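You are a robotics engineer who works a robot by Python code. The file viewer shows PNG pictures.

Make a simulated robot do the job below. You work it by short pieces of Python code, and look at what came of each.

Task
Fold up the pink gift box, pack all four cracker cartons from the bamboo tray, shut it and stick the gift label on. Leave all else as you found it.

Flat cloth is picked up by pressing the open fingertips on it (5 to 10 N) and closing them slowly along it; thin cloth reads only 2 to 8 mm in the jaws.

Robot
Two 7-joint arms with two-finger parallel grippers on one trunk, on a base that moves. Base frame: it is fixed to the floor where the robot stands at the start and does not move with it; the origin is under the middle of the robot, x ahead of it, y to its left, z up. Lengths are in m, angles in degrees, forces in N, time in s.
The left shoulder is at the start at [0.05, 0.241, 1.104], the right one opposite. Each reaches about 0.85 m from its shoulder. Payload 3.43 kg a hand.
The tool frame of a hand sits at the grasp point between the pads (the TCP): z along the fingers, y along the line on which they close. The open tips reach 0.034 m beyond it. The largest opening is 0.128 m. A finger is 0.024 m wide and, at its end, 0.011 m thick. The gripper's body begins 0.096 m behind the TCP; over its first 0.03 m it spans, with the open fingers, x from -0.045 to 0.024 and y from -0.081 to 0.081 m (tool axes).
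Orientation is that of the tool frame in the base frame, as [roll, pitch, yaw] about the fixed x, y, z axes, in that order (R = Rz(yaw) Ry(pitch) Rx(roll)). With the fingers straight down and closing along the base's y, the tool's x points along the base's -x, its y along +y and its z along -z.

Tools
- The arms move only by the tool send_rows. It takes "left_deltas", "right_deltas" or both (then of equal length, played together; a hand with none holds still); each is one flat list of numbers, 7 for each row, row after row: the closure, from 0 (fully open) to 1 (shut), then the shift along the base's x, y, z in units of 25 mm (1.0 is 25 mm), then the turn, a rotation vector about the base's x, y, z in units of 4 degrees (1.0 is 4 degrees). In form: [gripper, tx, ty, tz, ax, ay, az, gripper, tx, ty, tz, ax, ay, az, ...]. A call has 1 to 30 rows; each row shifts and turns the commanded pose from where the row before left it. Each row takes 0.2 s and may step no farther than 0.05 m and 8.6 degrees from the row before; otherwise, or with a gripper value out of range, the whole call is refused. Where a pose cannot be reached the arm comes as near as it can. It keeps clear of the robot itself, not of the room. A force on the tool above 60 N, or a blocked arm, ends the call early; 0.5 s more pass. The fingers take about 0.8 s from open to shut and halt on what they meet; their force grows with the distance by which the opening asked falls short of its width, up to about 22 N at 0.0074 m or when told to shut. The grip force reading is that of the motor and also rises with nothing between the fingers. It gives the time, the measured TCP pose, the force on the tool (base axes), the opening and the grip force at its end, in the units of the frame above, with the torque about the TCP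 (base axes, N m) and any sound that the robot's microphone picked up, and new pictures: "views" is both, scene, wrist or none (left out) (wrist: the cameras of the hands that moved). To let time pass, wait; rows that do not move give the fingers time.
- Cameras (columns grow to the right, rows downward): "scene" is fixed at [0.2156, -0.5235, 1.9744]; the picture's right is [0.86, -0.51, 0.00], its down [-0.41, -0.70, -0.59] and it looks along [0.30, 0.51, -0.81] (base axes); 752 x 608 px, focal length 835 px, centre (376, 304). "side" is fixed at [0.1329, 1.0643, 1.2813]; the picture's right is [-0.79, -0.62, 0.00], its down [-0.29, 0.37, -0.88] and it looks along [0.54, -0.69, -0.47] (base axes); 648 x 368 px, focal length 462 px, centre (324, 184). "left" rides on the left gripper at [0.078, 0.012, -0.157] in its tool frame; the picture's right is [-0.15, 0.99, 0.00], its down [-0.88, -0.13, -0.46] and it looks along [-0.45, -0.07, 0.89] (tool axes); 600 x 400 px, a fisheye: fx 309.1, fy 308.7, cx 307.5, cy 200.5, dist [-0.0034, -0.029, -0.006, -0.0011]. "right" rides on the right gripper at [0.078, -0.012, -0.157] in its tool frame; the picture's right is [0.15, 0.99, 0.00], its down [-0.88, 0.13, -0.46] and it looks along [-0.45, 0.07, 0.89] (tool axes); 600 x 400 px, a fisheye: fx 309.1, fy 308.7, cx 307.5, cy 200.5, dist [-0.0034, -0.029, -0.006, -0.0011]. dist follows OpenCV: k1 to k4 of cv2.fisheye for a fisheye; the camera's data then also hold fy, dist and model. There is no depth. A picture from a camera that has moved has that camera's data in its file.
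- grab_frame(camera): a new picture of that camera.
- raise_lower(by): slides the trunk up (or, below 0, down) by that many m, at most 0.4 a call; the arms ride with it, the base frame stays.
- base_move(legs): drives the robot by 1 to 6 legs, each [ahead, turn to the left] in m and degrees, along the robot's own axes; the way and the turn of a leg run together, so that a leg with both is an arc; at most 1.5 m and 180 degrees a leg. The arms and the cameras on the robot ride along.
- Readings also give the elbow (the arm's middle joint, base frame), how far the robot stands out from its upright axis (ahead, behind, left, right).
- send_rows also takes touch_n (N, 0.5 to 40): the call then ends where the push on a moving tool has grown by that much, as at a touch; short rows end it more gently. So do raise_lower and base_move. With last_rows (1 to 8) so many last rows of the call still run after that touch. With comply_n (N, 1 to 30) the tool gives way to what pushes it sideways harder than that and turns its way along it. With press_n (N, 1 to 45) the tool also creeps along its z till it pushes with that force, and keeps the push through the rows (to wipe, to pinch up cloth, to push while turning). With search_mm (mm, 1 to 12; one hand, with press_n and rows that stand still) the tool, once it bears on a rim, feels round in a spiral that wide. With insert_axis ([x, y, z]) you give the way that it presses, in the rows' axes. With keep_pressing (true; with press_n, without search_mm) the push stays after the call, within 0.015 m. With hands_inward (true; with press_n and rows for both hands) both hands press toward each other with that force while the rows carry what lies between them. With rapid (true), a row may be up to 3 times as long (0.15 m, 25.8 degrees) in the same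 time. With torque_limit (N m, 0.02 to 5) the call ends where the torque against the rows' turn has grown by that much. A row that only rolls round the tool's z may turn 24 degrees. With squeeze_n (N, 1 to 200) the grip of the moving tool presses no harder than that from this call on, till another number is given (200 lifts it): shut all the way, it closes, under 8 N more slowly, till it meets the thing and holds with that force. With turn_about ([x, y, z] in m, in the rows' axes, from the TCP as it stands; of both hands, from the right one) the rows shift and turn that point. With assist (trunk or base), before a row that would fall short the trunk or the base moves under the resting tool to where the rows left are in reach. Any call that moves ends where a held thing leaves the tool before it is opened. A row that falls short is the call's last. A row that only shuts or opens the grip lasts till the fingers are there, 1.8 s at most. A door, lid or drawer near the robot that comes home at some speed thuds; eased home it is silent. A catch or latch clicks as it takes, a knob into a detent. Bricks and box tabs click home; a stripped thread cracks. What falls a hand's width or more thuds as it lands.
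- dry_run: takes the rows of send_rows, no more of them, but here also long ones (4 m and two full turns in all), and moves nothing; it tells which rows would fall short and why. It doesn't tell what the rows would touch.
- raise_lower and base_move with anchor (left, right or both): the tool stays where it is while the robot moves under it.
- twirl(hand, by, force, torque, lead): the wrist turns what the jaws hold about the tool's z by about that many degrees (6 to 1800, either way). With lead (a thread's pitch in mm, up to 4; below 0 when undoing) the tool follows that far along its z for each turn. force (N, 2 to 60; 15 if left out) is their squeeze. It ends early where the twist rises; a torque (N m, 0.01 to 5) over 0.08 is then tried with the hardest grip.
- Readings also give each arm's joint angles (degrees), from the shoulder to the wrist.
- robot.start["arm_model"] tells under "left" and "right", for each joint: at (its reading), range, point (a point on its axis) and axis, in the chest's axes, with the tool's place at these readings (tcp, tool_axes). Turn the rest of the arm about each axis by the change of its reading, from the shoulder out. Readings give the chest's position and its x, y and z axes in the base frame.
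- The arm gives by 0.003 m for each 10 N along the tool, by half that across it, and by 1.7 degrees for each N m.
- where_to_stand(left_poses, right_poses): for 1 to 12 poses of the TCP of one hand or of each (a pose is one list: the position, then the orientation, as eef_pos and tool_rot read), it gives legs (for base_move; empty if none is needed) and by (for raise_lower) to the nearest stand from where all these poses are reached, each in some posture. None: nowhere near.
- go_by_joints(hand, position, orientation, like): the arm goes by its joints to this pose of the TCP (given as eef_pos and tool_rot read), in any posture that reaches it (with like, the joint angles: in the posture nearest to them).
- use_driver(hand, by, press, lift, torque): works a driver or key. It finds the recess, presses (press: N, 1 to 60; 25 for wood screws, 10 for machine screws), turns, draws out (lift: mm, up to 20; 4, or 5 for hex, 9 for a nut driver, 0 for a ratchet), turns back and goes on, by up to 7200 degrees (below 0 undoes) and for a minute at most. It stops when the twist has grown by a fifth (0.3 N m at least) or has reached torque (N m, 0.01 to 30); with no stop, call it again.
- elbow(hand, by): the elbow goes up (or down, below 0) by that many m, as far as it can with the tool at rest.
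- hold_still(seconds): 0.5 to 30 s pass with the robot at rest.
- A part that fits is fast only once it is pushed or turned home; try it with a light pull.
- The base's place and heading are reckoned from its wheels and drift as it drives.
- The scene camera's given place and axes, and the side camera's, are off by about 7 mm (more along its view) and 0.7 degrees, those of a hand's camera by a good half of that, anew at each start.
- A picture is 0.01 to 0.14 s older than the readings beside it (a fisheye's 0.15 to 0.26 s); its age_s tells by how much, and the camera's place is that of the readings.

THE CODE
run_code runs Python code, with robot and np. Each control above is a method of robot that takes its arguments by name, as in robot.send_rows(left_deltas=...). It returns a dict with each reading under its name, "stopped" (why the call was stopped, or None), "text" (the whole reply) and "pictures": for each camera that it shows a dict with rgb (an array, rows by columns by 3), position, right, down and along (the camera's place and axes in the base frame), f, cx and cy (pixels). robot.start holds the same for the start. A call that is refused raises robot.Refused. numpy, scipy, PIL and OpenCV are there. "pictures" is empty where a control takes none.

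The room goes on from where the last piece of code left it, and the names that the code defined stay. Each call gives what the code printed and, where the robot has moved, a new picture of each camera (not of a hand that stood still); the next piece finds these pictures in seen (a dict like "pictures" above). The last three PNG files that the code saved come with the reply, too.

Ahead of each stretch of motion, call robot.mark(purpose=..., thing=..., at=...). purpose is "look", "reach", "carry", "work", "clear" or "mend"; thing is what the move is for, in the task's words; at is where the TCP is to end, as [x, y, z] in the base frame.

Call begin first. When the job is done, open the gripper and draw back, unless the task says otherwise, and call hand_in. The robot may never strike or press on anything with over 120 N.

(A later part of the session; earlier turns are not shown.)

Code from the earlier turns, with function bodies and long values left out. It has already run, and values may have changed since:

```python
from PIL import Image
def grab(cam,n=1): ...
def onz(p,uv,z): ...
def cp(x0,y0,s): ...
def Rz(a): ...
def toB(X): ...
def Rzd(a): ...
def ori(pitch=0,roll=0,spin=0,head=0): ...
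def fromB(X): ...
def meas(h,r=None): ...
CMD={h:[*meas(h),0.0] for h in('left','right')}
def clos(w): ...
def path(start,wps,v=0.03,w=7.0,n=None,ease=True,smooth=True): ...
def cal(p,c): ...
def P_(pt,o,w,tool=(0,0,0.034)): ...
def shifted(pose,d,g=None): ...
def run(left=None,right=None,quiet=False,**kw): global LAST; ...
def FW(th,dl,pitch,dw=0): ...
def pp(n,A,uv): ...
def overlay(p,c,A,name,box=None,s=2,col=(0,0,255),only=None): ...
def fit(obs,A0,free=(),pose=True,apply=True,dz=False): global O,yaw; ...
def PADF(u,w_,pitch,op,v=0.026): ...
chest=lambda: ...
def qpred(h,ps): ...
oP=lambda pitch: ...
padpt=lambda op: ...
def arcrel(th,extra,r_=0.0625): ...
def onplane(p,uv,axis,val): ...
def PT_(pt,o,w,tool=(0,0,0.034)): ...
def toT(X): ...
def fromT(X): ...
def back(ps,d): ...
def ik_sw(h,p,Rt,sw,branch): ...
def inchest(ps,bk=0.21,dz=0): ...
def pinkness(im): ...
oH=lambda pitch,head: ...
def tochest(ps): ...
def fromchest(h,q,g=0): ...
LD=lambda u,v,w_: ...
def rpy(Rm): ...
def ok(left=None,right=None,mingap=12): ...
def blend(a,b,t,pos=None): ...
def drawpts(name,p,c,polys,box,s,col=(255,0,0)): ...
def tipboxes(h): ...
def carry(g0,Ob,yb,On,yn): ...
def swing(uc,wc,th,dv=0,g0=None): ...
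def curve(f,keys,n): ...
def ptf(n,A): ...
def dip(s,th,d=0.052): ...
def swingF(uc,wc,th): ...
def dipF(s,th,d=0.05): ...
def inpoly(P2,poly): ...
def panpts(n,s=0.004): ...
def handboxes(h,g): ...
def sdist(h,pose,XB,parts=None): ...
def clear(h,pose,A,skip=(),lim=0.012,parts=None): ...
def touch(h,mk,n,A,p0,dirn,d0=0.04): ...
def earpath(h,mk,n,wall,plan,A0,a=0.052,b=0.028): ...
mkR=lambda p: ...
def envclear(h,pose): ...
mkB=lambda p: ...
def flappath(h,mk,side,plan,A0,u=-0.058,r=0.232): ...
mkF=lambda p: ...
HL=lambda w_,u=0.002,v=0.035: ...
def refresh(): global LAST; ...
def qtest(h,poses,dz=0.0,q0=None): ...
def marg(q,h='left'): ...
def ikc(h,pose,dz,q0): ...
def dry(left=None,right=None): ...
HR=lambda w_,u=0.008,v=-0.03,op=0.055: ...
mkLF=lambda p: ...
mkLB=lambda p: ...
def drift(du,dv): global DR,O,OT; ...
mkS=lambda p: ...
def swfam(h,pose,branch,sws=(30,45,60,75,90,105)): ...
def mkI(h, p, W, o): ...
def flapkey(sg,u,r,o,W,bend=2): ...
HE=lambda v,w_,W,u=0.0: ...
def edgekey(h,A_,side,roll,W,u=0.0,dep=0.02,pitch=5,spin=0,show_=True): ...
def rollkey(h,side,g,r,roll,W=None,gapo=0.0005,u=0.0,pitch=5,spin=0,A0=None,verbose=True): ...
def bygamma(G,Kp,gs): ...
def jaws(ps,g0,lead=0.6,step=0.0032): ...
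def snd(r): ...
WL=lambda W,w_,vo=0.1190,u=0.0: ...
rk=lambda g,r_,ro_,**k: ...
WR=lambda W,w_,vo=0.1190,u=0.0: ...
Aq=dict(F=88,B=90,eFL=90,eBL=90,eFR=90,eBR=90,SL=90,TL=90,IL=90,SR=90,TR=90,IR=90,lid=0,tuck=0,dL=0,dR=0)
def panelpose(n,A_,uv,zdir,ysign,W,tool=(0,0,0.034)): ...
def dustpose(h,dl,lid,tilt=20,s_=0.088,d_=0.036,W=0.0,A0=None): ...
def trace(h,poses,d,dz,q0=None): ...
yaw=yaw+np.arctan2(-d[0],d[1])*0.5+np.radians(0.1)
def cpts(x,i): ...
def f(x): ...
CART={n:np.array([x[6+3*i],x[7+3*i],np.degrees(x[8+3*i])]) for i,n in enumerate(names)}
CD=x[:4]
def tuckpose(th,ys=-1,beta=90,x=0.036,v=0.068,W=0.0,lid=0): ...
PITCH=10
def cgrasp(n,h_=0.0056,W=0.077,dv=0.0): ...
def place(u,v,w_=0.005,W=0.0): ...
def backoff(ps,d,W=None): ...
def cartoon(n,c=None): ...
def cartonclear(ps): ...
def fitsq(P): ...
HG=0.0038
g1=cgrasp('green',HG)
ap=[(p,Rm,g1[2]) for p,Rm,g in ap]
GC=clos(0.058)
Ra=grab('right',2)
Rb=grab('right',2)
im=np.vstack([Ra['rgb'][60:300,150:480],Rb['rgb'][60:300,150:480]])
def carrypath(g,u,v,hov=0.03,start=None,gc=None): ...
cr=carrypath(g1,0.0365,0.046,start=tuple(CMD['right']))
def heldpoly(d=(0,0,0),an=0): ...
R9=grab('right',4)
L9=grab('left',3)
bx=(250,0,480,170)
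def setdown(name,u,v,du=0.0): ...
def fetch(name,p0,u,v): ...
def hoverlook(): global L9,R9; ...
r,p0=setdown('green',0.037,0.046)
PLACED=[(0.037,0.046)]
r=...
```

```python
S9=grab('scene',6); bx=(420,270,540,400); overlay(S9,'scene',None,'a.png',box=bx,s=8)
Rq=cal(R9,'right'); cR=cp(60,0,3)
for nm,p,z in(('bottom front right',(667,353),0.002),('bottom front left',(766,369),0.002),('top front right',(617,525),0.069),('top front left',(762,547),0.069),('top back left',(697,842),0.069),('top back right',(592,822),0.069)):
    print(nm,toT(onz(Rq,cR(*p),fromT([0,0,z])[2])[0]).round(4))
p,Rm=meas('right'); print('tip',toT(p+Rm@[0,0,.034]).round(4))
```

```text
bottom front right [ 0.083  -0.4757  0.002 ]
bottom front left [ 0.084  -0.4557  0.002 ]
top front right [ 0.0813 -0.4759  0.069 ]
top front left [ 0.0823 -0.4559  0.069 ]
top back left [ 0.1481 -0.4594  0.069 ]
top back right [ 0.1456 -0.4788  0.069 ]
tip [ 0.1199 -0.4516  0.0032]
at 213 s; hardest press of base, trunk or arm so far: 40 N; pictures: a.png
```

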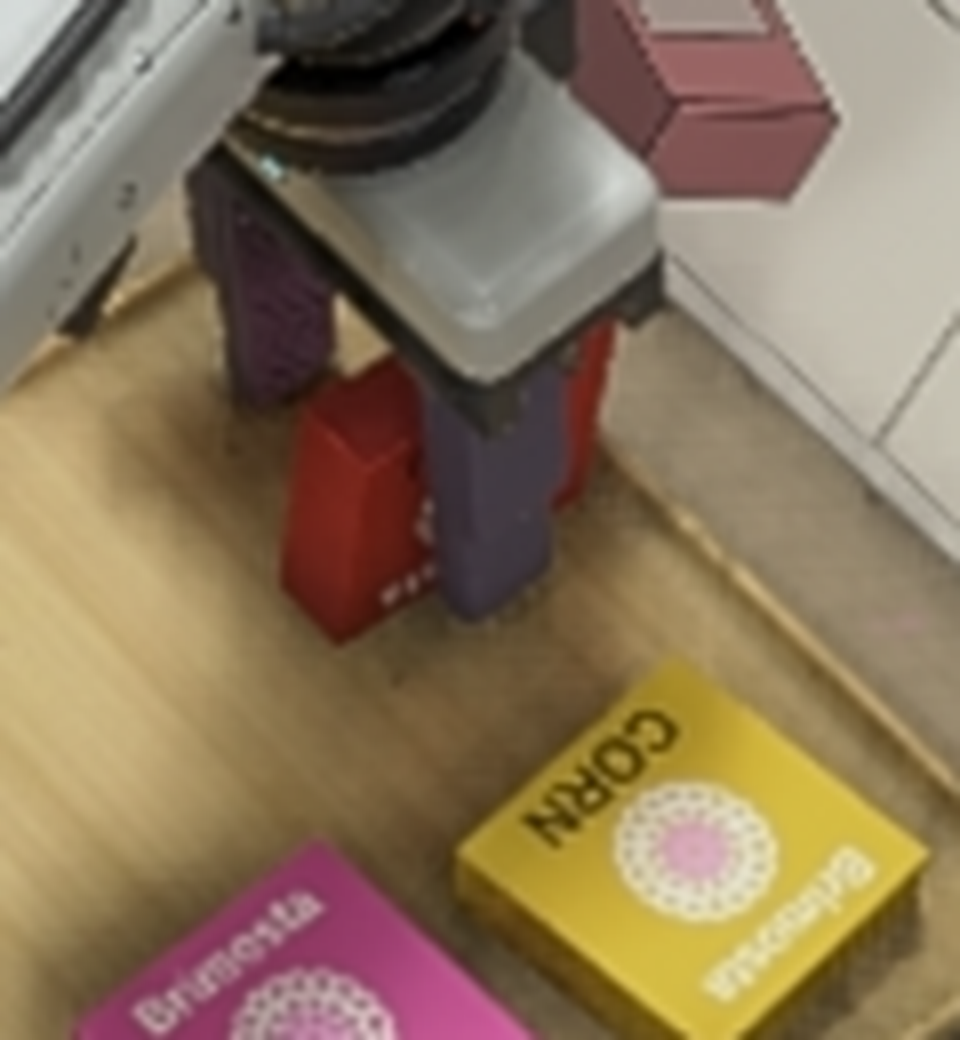

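```python
Sq=cal(S9,'scene'); cS=cp(420,270,8)
for nm,p,z in(('bottom front right',(342,645),0.002),('bottom front left',(281,586),0.002),('top front right',(366,468),0.069),('top front left',(305,410),0.069)):
    print(nm,toT(onz(Sq,cS(*p),fromT([0,0,z])[2])[0]).round(4))
gr=PT_((0.1155+0.001,-0.4690,0.040),ori(PITCH,0,0,-2),0.058); GT=clos(0.011)
rows=path(CMD['right'],[gr],v=0.012,n=4); rows=[(p,Rm,CMD['right'][2]) for p,Rm,_ in rows]+[(gr[0],gr[1],clos(0.034)),(gr[0],gr[1],clos(0.026)),(gr[0],gr[1],GT)]
VR=-0.077
cr=[(p,Rm,GT) for p,Rm,_ in path(gr,[shifted(gr,(0,0,0.03)),shifted(gr,(-0.02,0.04,0.075)),P_((0.02,-0.24,0.138),ori(PITCH),0),place(0.015,-0.135,0.138),place(0.024,VR-0.005,0.13),place(0.032,VR,0.095),place(0.032,VR,0.062)],v=0.04)]
for l in cr: print(toB(l[0]+l[1]@[0,0,.034]).round(3),clear('right',(l[0],l[1],clos(0.02)),Aq))
ok(None,rows+cr)
```

```text
bottom front right [ 0.0848 -0.4745  0.002 ]
bottom front left [ 0.0847 -0.4555  0.002 ]
top front right [ 0.0835 -0.4742  0.069 ]
top front left [ 0.0834 -0.456   0.069 ]
[ 0.079 -0.399  0.056] {}
[ 0.072 -0.387  0.083] {}
[ 0.061 -0.361  0.108] {}
[ 0.049 -0.328  0.121] {}
[ 0.037 -0.292  0.128] {}
[ 0.026 -0.255  0.135] {}
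[ 0.019 -0.217  0.138] {}
[ 0.018 -0.178  0.138] {}
[ 0.018 -0.139  0.137] {}
[ 0.022 -0.102  0.131] {}
[ 0.029 -0.081  0.109] {}
[ 0.033 -0.077  0.078] {'IR': (12, 'f-')}
[ 0.033 -0.077  0.062] {'TR': (11, 'f-'), 'IR': (8, 'f-')}
rows 20 min gap 157 | every row is in reach
at 213 s; hardest press of base, trunk or arm so far: 40 N; pictures: scene, side
```

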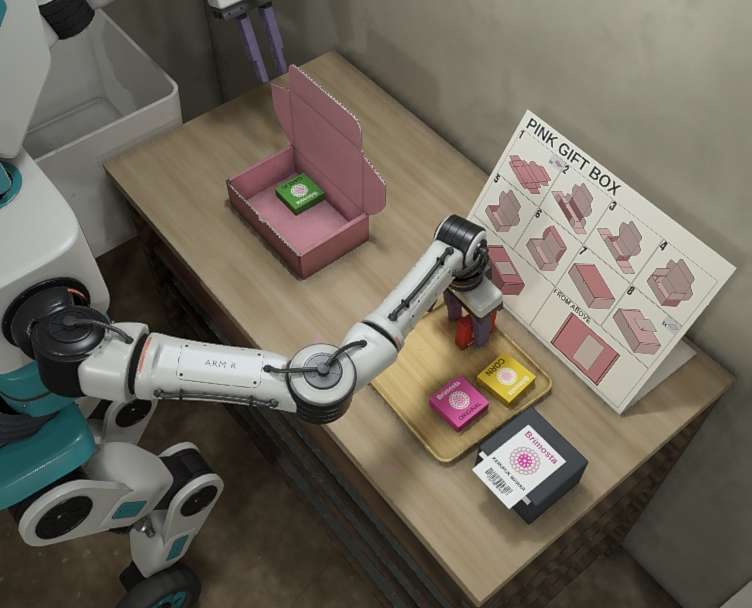

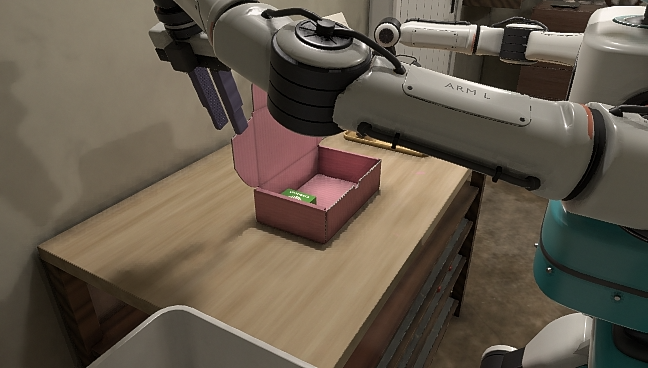

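```python
gr=PT_((0.1168+0.001,-0.4672,0.040),ori(PITCH,0,0,-2),0.058)
rows=path(CMD['right'],[gr],v=0.012,n=4); rows=[(p,Rm,CMD['right'][2]) for p,Rm,_ in rows]+[(gr[0],gr[1],clos(0.028)),(gr[0],gr[1],GT)]
cr=[(p,Rm,GT) for p,Rm,_ in path(gr,[shifted(gr,(0,0,0.03)),shifted(gr,(-0.02,0.04,0.075)),P_((0.02,-0.24,0.138),ori(PITCH),0),place(0.015,-0.135,0.138),place(0.024,VR-0.003,0.13),place(0.031,VR,0.095),place(0.031,VR,0.058)],v=0.04)]
robot.mark(purpose='mend',thing='red cracker carton (grip it as it stands)',at=gr[0].tolist())
r=run(None,rows); gm=meas('right')
if not r['stopped'] and 0.015<r['right_grip_width']<0.023:
    robot.mark(purpose='carry',thing='red cracker carton',at=place(0.037,VR,0.038)[0].tolist())
    r=run(None,cr+[cr[-1]]*2); print(snd(r))
def standpoly():
    p,Rm=meas('right'); Rc=Rm@ori(PITCH).T; C=p+Rm@[0,0,0.034]+Rc@np.array([-0.001,0,-0.038])
    sq=np.array([(1,1,0),(1,-1,0),(-1,-1,0),(-1,1,0),(1,1,0)])*[0.0335,0.0095,0]
    return [C+(sq+[0,0,z])@Rc.T for z in(0,0.067)]
R9=grab('right',4); L9=grab('left',3); S9=grab('scene',3)
pl_=[fromB(np.array([(1,1,0),(1,-1,0),(-1,-1,0),(-1,1,0),(1,1,0)])*0.0335+[a,b,0.019]) for a,b in PLACED]
bx=(130,0,600,330); overlay(R9,'right',Aq,'a.png',box=bx,s=3,only=('base','F','B','IL','IR')); drawpts('a.png',R9,'right',standpoly()+pl_,np.array(bx),3,(255,255,0))
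bx=(250,0,480,170); overlay(L9,'left',Aq,'b.png',box=bx,s=5,only=('base','F','B','IL','IR')); drawpts('b.png',L9,'left',standpoly(),np.array(bx),5,(255,255,0))
```

```text
t 214.9 stopped: None {}
  left box [0.0737 0.1695 0.2349] err mm [-0.3  1.2  0.2] ang 0.1 F [-0.8 -0.7  0. ] T [-0.   -0.01  0.01] w 0.0304 ff 0.1 q [102, 19, -80, 42, -74, 99, -63]
  right box [ 0.0758 -0.3966  0.0722] err mm [ 1.5  1.1 -1.3] ang 0.5 F [-0.1  0.1 -0.1] T [0.   0.01 0.01] w 0.0196 ff 19.8 q [82, 48, -74, 62, 77, -87, 15]
t 218.0 stopped: None {}
  left box [0.0737 0.1695 0.235 ] err mm [-0.3  1.2  0.3] ang 0.1 F [-0.2 -0.2 -0.2] T [0.02 0.01 0.03] w 0.0304 ff 0.1 q [101, 20, -80, 42, -74, 99, -63]
  right box [ 0.0253 -0.0765  0.0915] err mm [-0.8  0.5 -0. ] ang 0.6 F [ 0.9 -0.6 -0.3] T [-0.   -0.01 -0.02] w 0.0196 ff 19.9 q [84, 21, -77, 80, 73, -94, 58]
[]
at 218 s; hardest press of base, trunk or arm so far: 40 N; pictures: scene, right, side, a.png, b.png
```

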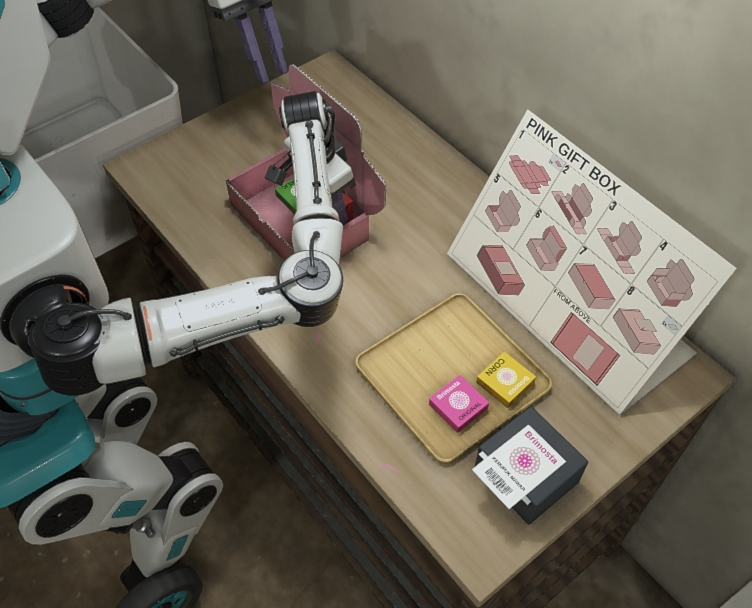

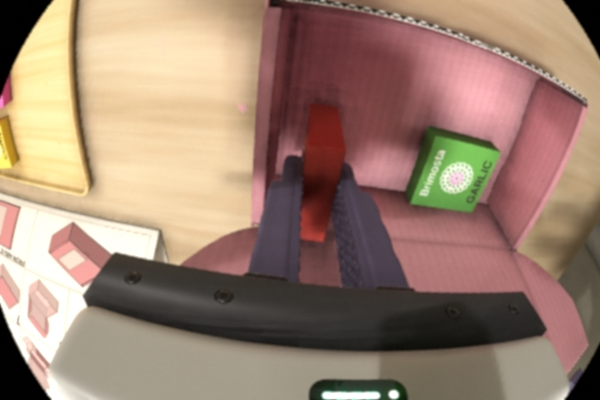

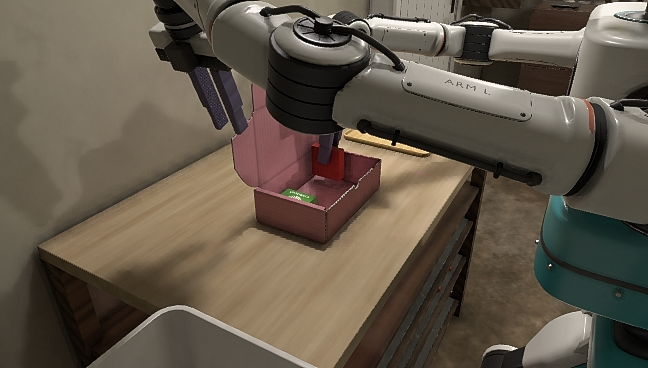

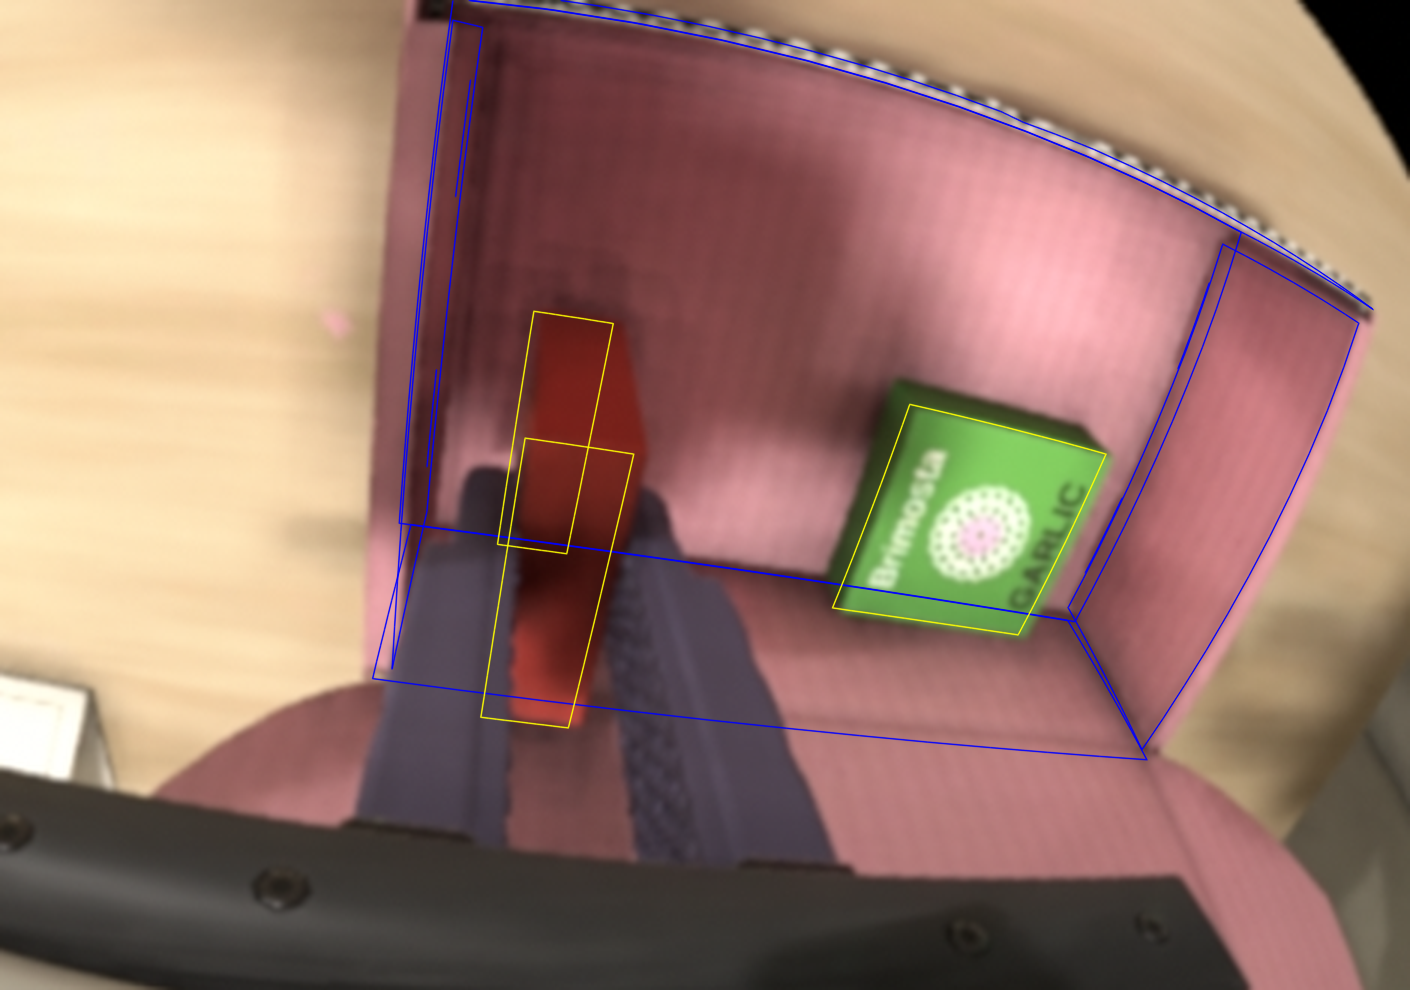

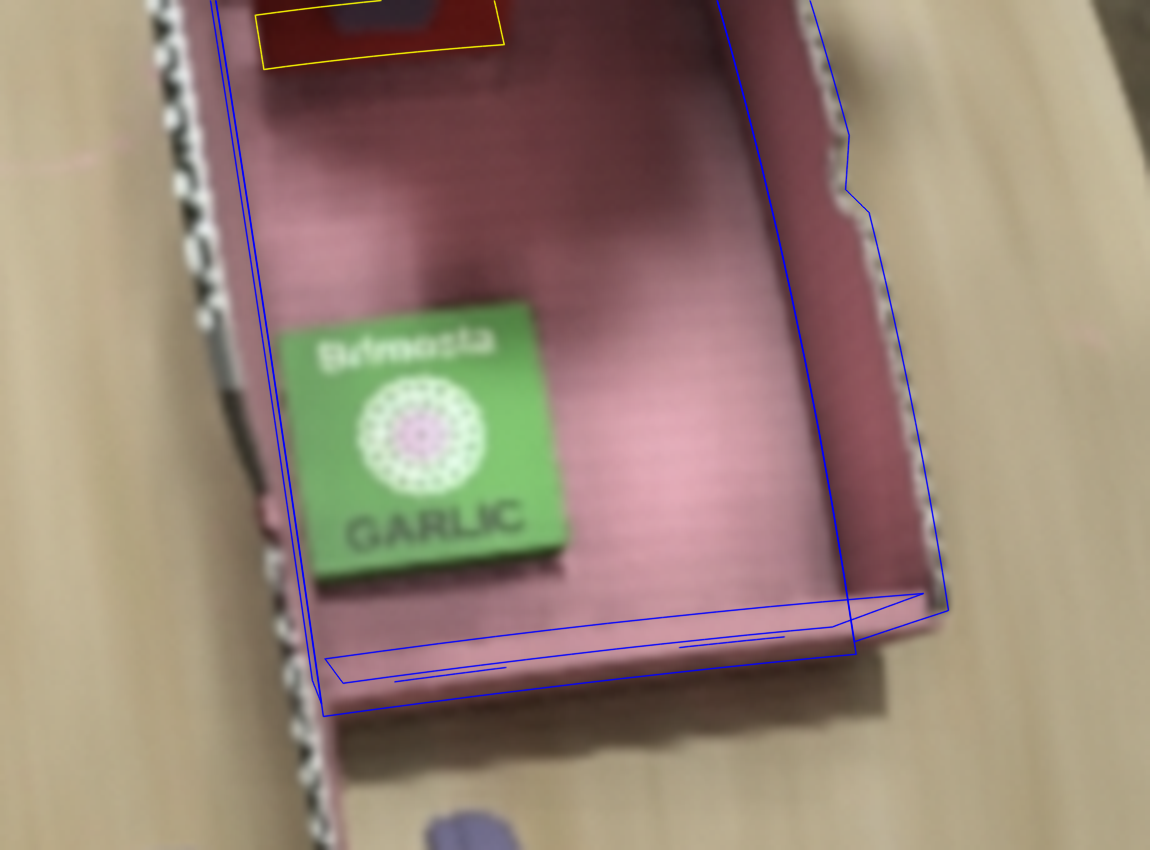

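```python
PW=lambda v,w_,W:(lambda p:(p[0],p[1],clos(W)))(place(0.038,v,w_))
rows=[PW(VR,0.050,0.011),PW(VR,0.042,0.011),PW(VR,0.0372,0.011),PW(VR,0.0372,0.011),PW(VR,0.0372,0.026)]
robot.mark(purpose='carry',thing='red cracker carton',at=rows[-1][0].tolist())
r=run(None,rows)
if not r['stopped']:
    rows=[PW(-0.0755,0.038,0.038),PW(-0.070,0.039,0.05),PW(-0.064,0.040,0.06),PW(-0.058,0.042,0.06),PW(-0.052,0.046,0.06),PW(-0.046,0.050,0.06),PW(-0.041,0.055,0.06),PW(-0.038,0.062,0.06),PW(-0.038,0.068,0.06),PW(-0.038,0.068,0.06)]
    robot.mark(purpose='mend',thing='red cracker carton (lay it flat)',at=rows[-1][0].tolist())
    r=run(None,rows); print(snd(r))
R9=grab('right',4); L9=grab('left',3)
sqB=lambda a,b,an=0,z=0.02:fromB((np.array([(1,1,0),(1,-1,0),(-1,-1,0),(-1,1,0),(1,1,0)])*0.0335)@Rzd(an).T+[a,b,z])
pl_=[sqB(0.037,0.046),sqB(0.037,-0.0335)]
bx=(130,0,600,330); overlay(R9,'right',Aq,'a.png',box=bx,s=3,only=('base','F','B','IL','IR')); drawpts('a.png',R9,'right',pl_,np.array(bx),3,(255,255,0))
bx=(250,0,480,170); overlay(L9,'left',Aq,'b.png',box=bx,s=5,only=('base','F','B','IL','IR')); drawpts('b.png',L9,'left',pl_,np.array(bx),5,(255,255,0))
```

```text
t 219.5 stopped: None {}
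  left box [0.0737 0.1695 0.2349] err mm [-0.3  1.2  0.2] ang 0.1 F [-1.  0.  0.] T [-0.01 -0.03  0.02] w 0.0304 ff 0.1 q [101, 20, -80, 42, -74, 99, -63]
  right box [ 0.0324 -0.0771  0.0718] err mm [-0.7 -0.1  1.1] ang 0.6 F [-0.3 -0.2  0. ] T [0.02 0.01 0.  ] w 0.0258 ff 0.1 q [82, 20, -78, 78, 72, -92, 56]
t 221.7 stopped: None {}
  left box [0.0737 0.1695 0.2349] err mm [-0.3  1.2  0.2] ang 0.1 F [-0.3 -0.1 -0.1] T [0.02 0.02 0.01] w 0.0304 ff 0.0 q [102, 19, -80, 41, -74, 99, -63]
  right box [ 0.0328 -0.0379  0.1029] err mm [-0.3  0.1  1.4] ang 0.5 F [-0.6 -0.2  0.3] T [ 0.02 -0.02  0.  ] w 0.0598 ff 0.1 q [87, 14, -78, 73, 75, -94, 58]
[]
at 222 s; hardest press of base, trunk or arm so far: 40 N; pictures: scene, right, side, a.png, b.png
```

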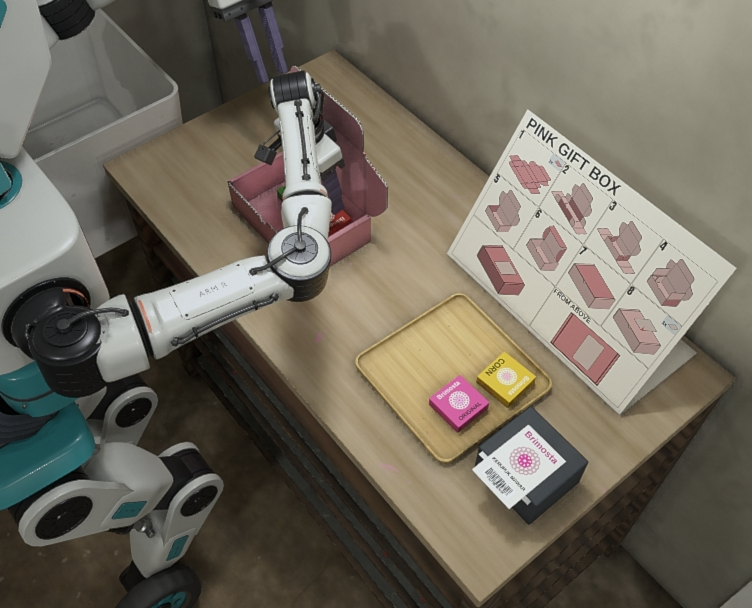

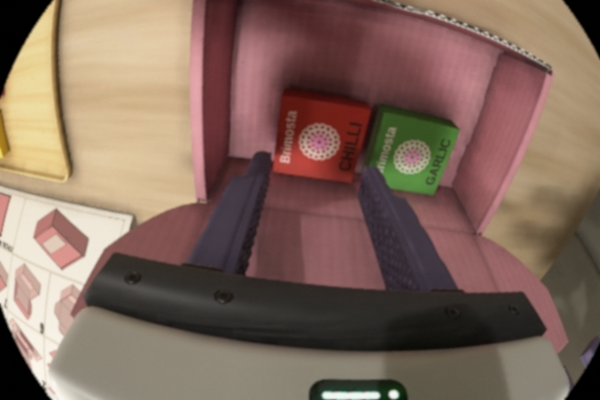

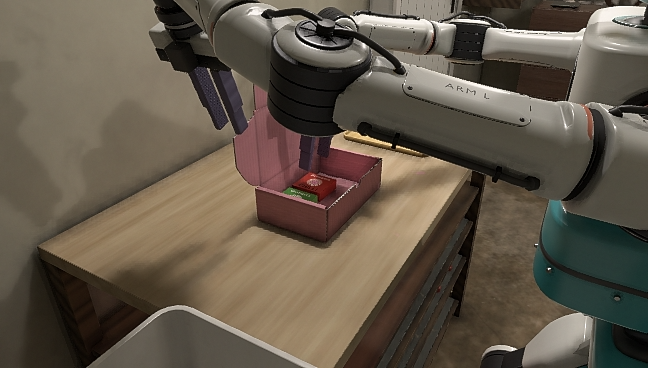

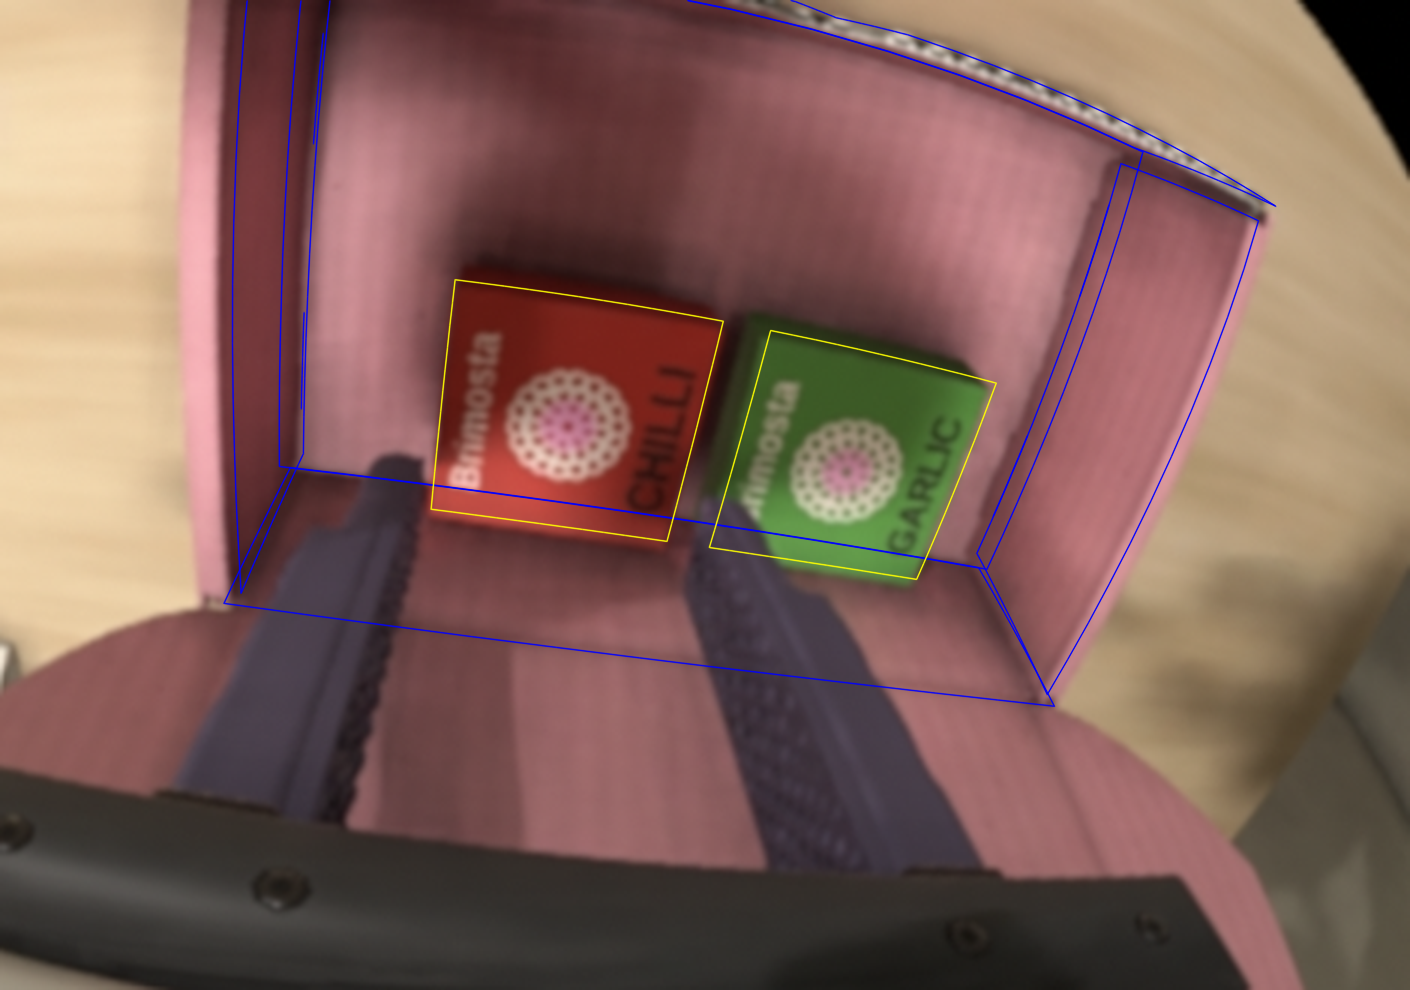

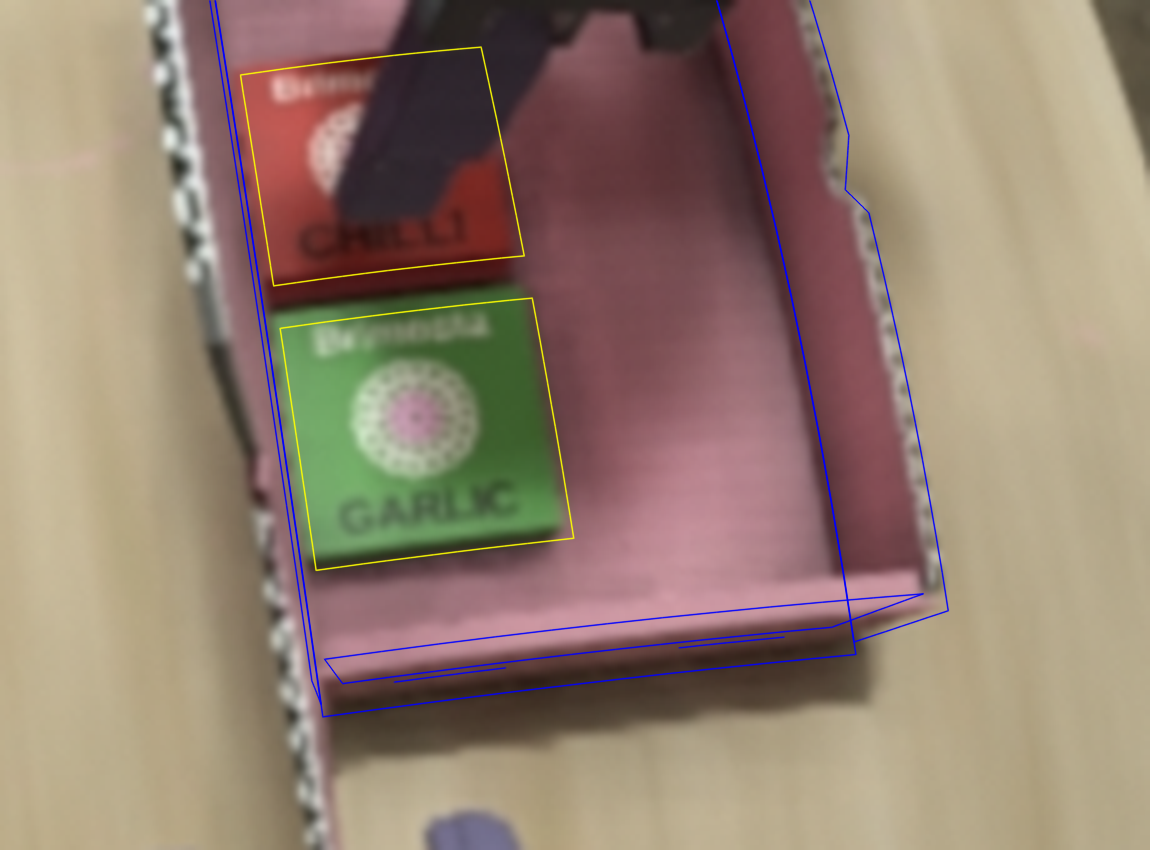

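```python
O=fromB((0.001,-0.005,0)); PLACED=[(0.0378,0.046),(0.037,-0.030)]
def fetch(name,first,u,v,W=0.09,dv=0.0):
    g=cgrasp(name,HG+0.001,W,dv); o=first[-1] if first else tuple(CMD['right']); pb=toB(o[0]); W0=0.128*(1-o[2])
    w=([shifted(o,(0,0,0.05))] if pb[2]<0.06 else [])+[P_((min(max(pb[0],-0.02),0.012),pb[1]-0.025,0.098),ori(PITCH),W0),P_((0.0,-0.18,0.105),ori(PITCH),W0),shifted(g,(-0.005,0.045,0.075)),shifted(g,(0,0,0.04))]
    rows=list(first)+jaws(path(o,w,v=0.042),o[2],lead=0); gg=rows[-1][2]
    rows+=[shifted(g,(0,0,d),gg) for d in(0.026,0.011,0.002,0)]+[(g[0],g[1],clos(0.071)),(g[0],g[1],GC)]
    print('close passes',[(i,c_) for i,l in enumerate(rows) for c_ in [clear('right',l,Aq,skip=('base',),lim=0.005)] if c_],[(i,c_) for i,l in enumerate(rows) for c_ in [envclear('right',l)] if 'disp' in c_])
    if not ok(None,rows): return None
    robot.mark(purpose='reach',thing=name+' cracker carton',at=g[0].tolist())
    r=run(None,rows)
    if r['stopped'] or abs(r['right_grip_width']-0.0663)>0.0006 or abs(r['right_contact_force'][2])>8: return None
    cr=carrypath(g,u,v); print('carton passes',[(i,c_) for i,l in enumerate(cr) for c_ in [cartonclear(l)] if c_ and min(c_.values())<7])
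    robot.mark(purpose='carry',thing=name+' cracker carton',at=place(u,v)[0].tolist())
    r=run(None,cr+[cr[-1]]*2); print(snd(r)); return r
def carrypath(g,u,v,hov=0.03,start=None):
    pb=toB(g[0]); mid=P_((min(pb[0],0.03)*0.5,-0.25,0.105),ori(PITCH,0,0,0),0); uu=u-0.001
    w=[shifted(g,(0,0,0.025)),(g[0]+Rz(yaw)@[0,0.03,0.065],g[1],1.0),mid,place(-0.015,-0.13,0.108),place(-0.024,max(v-0.025,-0.06),0.10),place(uu+0.004,v,0.07),place(uu,v,hov+0.004)]
    return [(p,Rm,GC) for p,Rm,_ in path(g,w,v=0.04)]
r=fetch('pink',[],-0.032,0.046); hoverlook()
```

```text
close passes [] []
rows 19 min gap 127 | every row is in reach
t 226.0 stopped: None {}
  left box [0.0727 0.1745 0.235 ] err mm [-0.3  1.2  0.3] ang 0.1 F [-0.3  0.5 -1. ] T [-0.01  0.    0.02] w 0.0304 ff 0.1 q [101, 20, -80, 42, -74, 99, -63]
  right box [-0.0366 -0.4759  0.0376] err mm [-0.1 -0.3 -0.7] ang 0.7 F [ 0.6 -0.1  0. ] T [ 0.03  0.02 -0.01] w 0.0665 ff 18.9 q [69, 73, -70, 84, 82, -80, 9]
carton passes []
t 230.1 stopped: None {}
  left box [0.0727 0.1746 0.235 ] err mm [-0.3  1.3  0.3] ang 0.1 F [ 0.6 -0.3  0.3] T [-0.02  0.    0.02] w 0.0304 ff 0.1 q [101, 20, -80, 42, -74, 99, -63]
  right box [-0.0384  0.0482  0.0679] err mm [-0.5  2.2  0.4] ang 0.5 F [-0.1  0.3  0.1] T [ 0.    0.02 -0.02] w 0.0661 ff 19.2 q [81, 6, -79, 82, 70, -96, 74]
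[]
at 230 s; hardest press of base, trunk or arm so far: 40 N; pictures: scene, right, side, a.png, b.png
```

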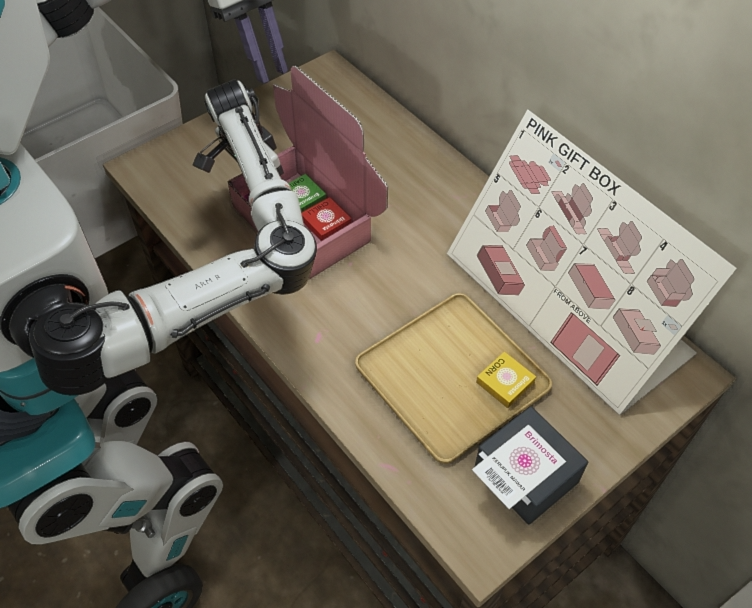

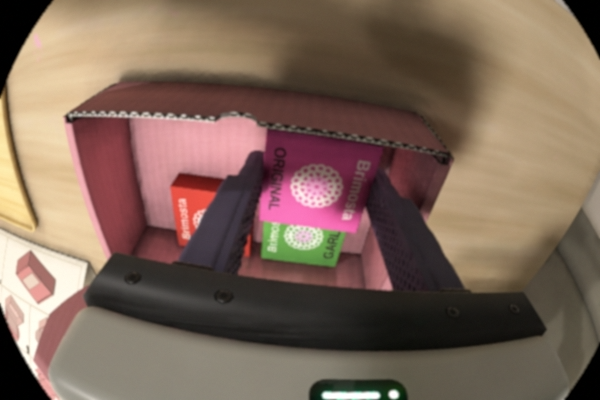

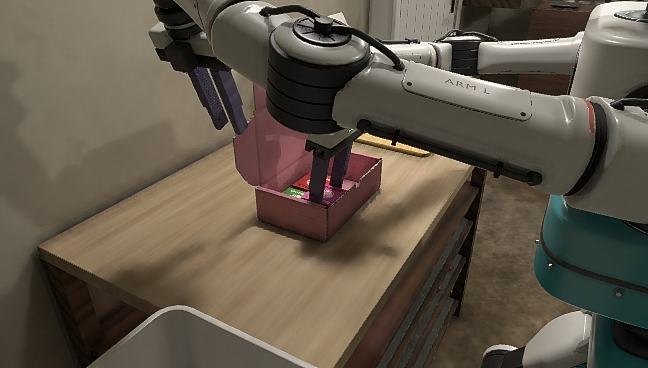

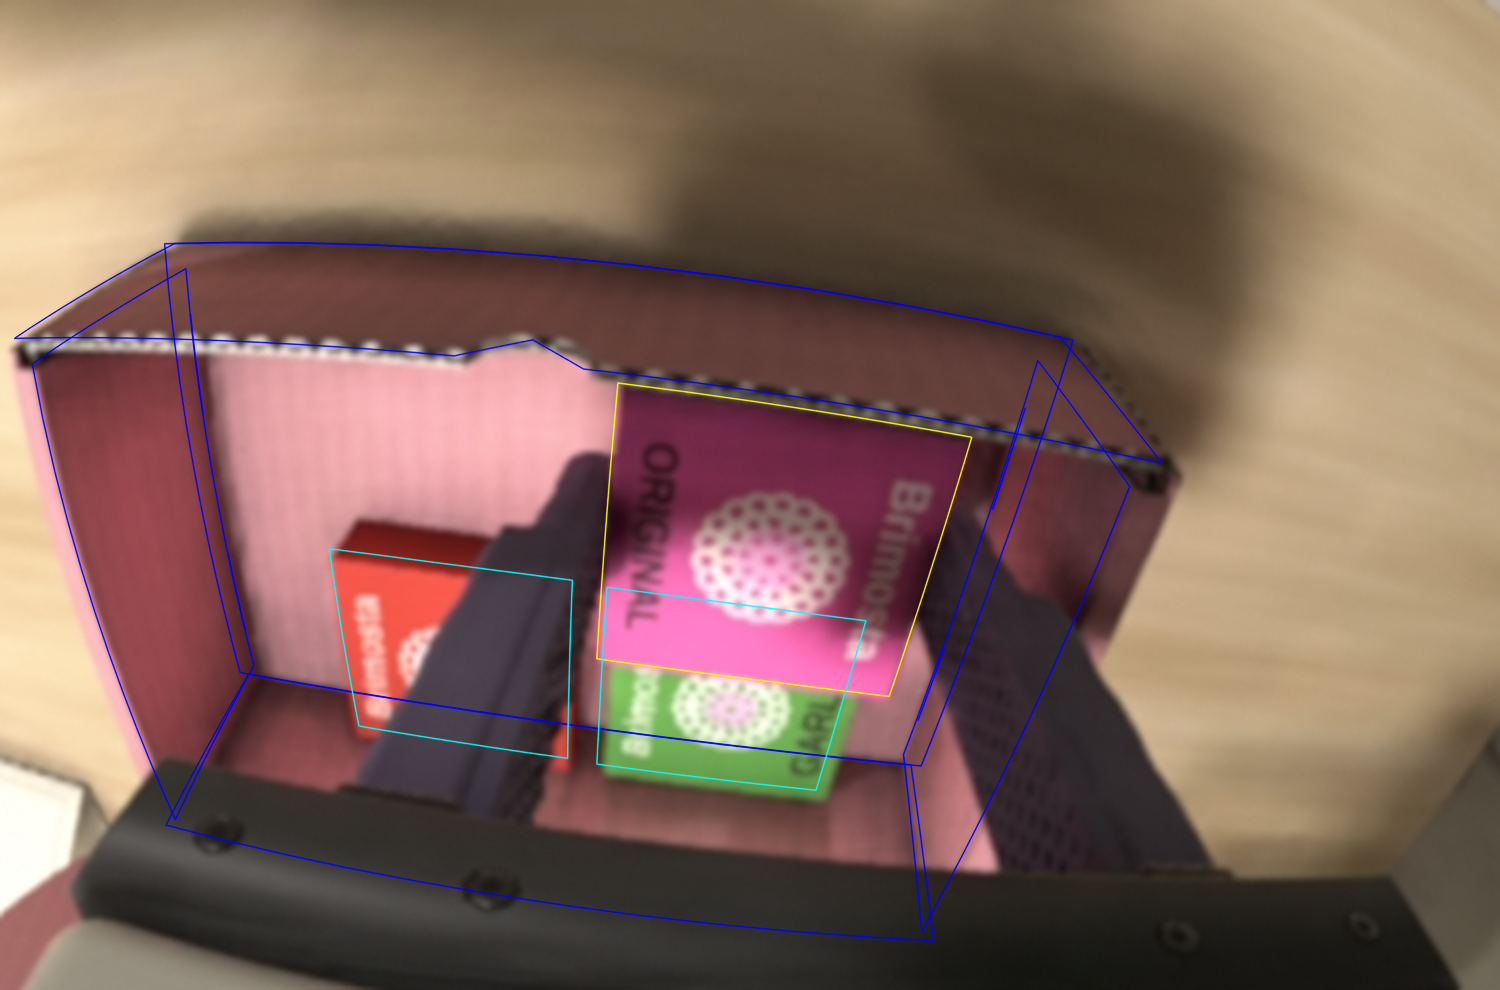

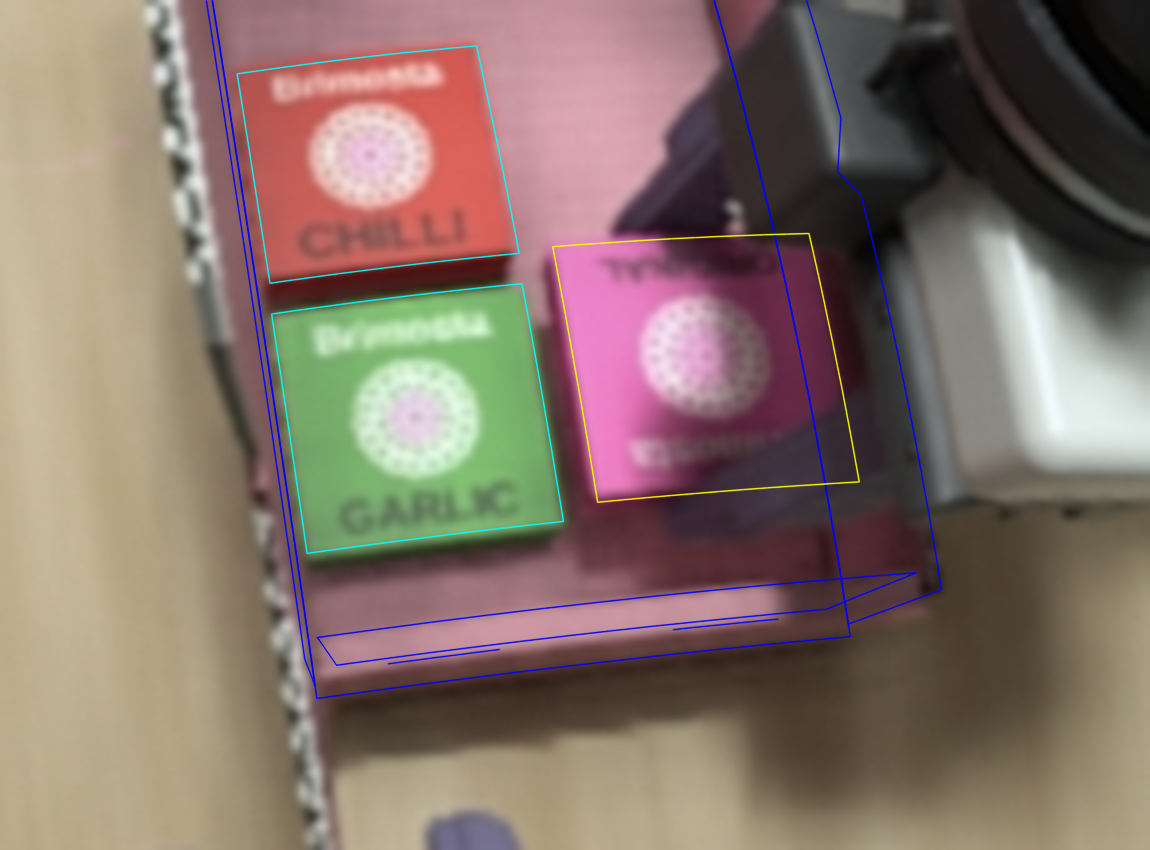

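```python
def setdown(name,u,v):
    f=lambda uu,w_:(lambda p:(p[0],p[1],GC))(place(uu,v,w_))
    rows=[f(u-0.0015,0.025),f(u-0.0015,0.015),f(u-0.0005,0.007),f(u,0.0028),f(u,0.0028)]
    robot.mark(purpose='carry',thing=name+' cracker carton',at=rows[-1][0].tolist())
    return run(None,rows),rows[-1]
r,p0=setdown('pink',-0.031,0.0435); PLACED.append((-0.0315,0.045))
if not r['stopped'] and np.linalg.norm(r['right_contact_force'])<6:
    r=fetch('yellow',[(p0[0],p0[1],clos(0.0755)),shifted(p0,(0,0,0.012),clos(0.0755))],-0.032,-0.046,W=0.085,dv=0.003); hoverlook()
```

```text
t 231.2 stopped: None {}
  left box [0.0725 0.1744 0.2352] err mm [-0.6  1.1  0.5] ang 0.1 F [-0.1 -0.6  0.4] T [-0.02 -0.04 -0.03] w 0.0304 ff 0.1 q [101, 20, -80, 42, -74, 99, -63]
  right box [-0.0368  0.0446  0.0377] err mm [-0.9  1.1  1.4] ang 0.4 F [0.  0.2 2.3] T [-0.09  0.01  0.01] w 0.0661 ff 18.3 q [78, 7, -81, 81, 67, -93, 73]
close passes [] [(18, {'tray': 19, 'disp': 20}), (19, {'tray': 5, 'disp': 19}), (20, {'table': 17, 'tray': -10, 'disp': 18}), (21, {'table': 8, 'tray': -17, 'disp': 18}), (22, {'table': 6, 'tray': -17, 'disp': 18})]
rows 25 min gap 86 | every row is in reach
t 237.7 stopped: None {}
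  left box [0.0727 0.1745 0.2349] err mm [-0.3  1.2  0.2] ang 0.1 F [-0.  -0.9 -0.7] T [0.01 0.03 0.  ] w 0.0304 ff 0.1 q [101, 20, -80, 43, -74, 98, -63]
  right box [ 0.0543 -0.4875  0.0387] err mm [0.4 0.2 0.4] ang 0.6 F [0.3 0.1 0.4] T [0.04 0.02 0.02] w 0.0661 ff 17.8 q [76, 53, -70, 52, 79, -82, -8]
carton passes []
t 241.4 stopped: None {}
  left box [0.0728 0.1745 0.235 ] err mm [-0.2  1.1  0.3] ang 0.1 F [ 0.1 -0.1 -0.6] T [0.03 0.01 0.02] w 0.0304 ff 0.0 q [102, 20, -80, 42, -74, 99, -63]
  right box [-0.0387 -0.0459  0.068 ] err mm [-0.8  0.1  0.5] ang 0.5 F [ 0.5 -0.2  0.1] T [-0.01 -0.01 -0.02] w 0.0661 ff 17.9 q [78, 22, -76, 95, 70, -97, 70]
[]
at 241 s; hardest press of base, trunk or arm so far: 40 N; pictures: scene, right, side, a.png, b.png
```

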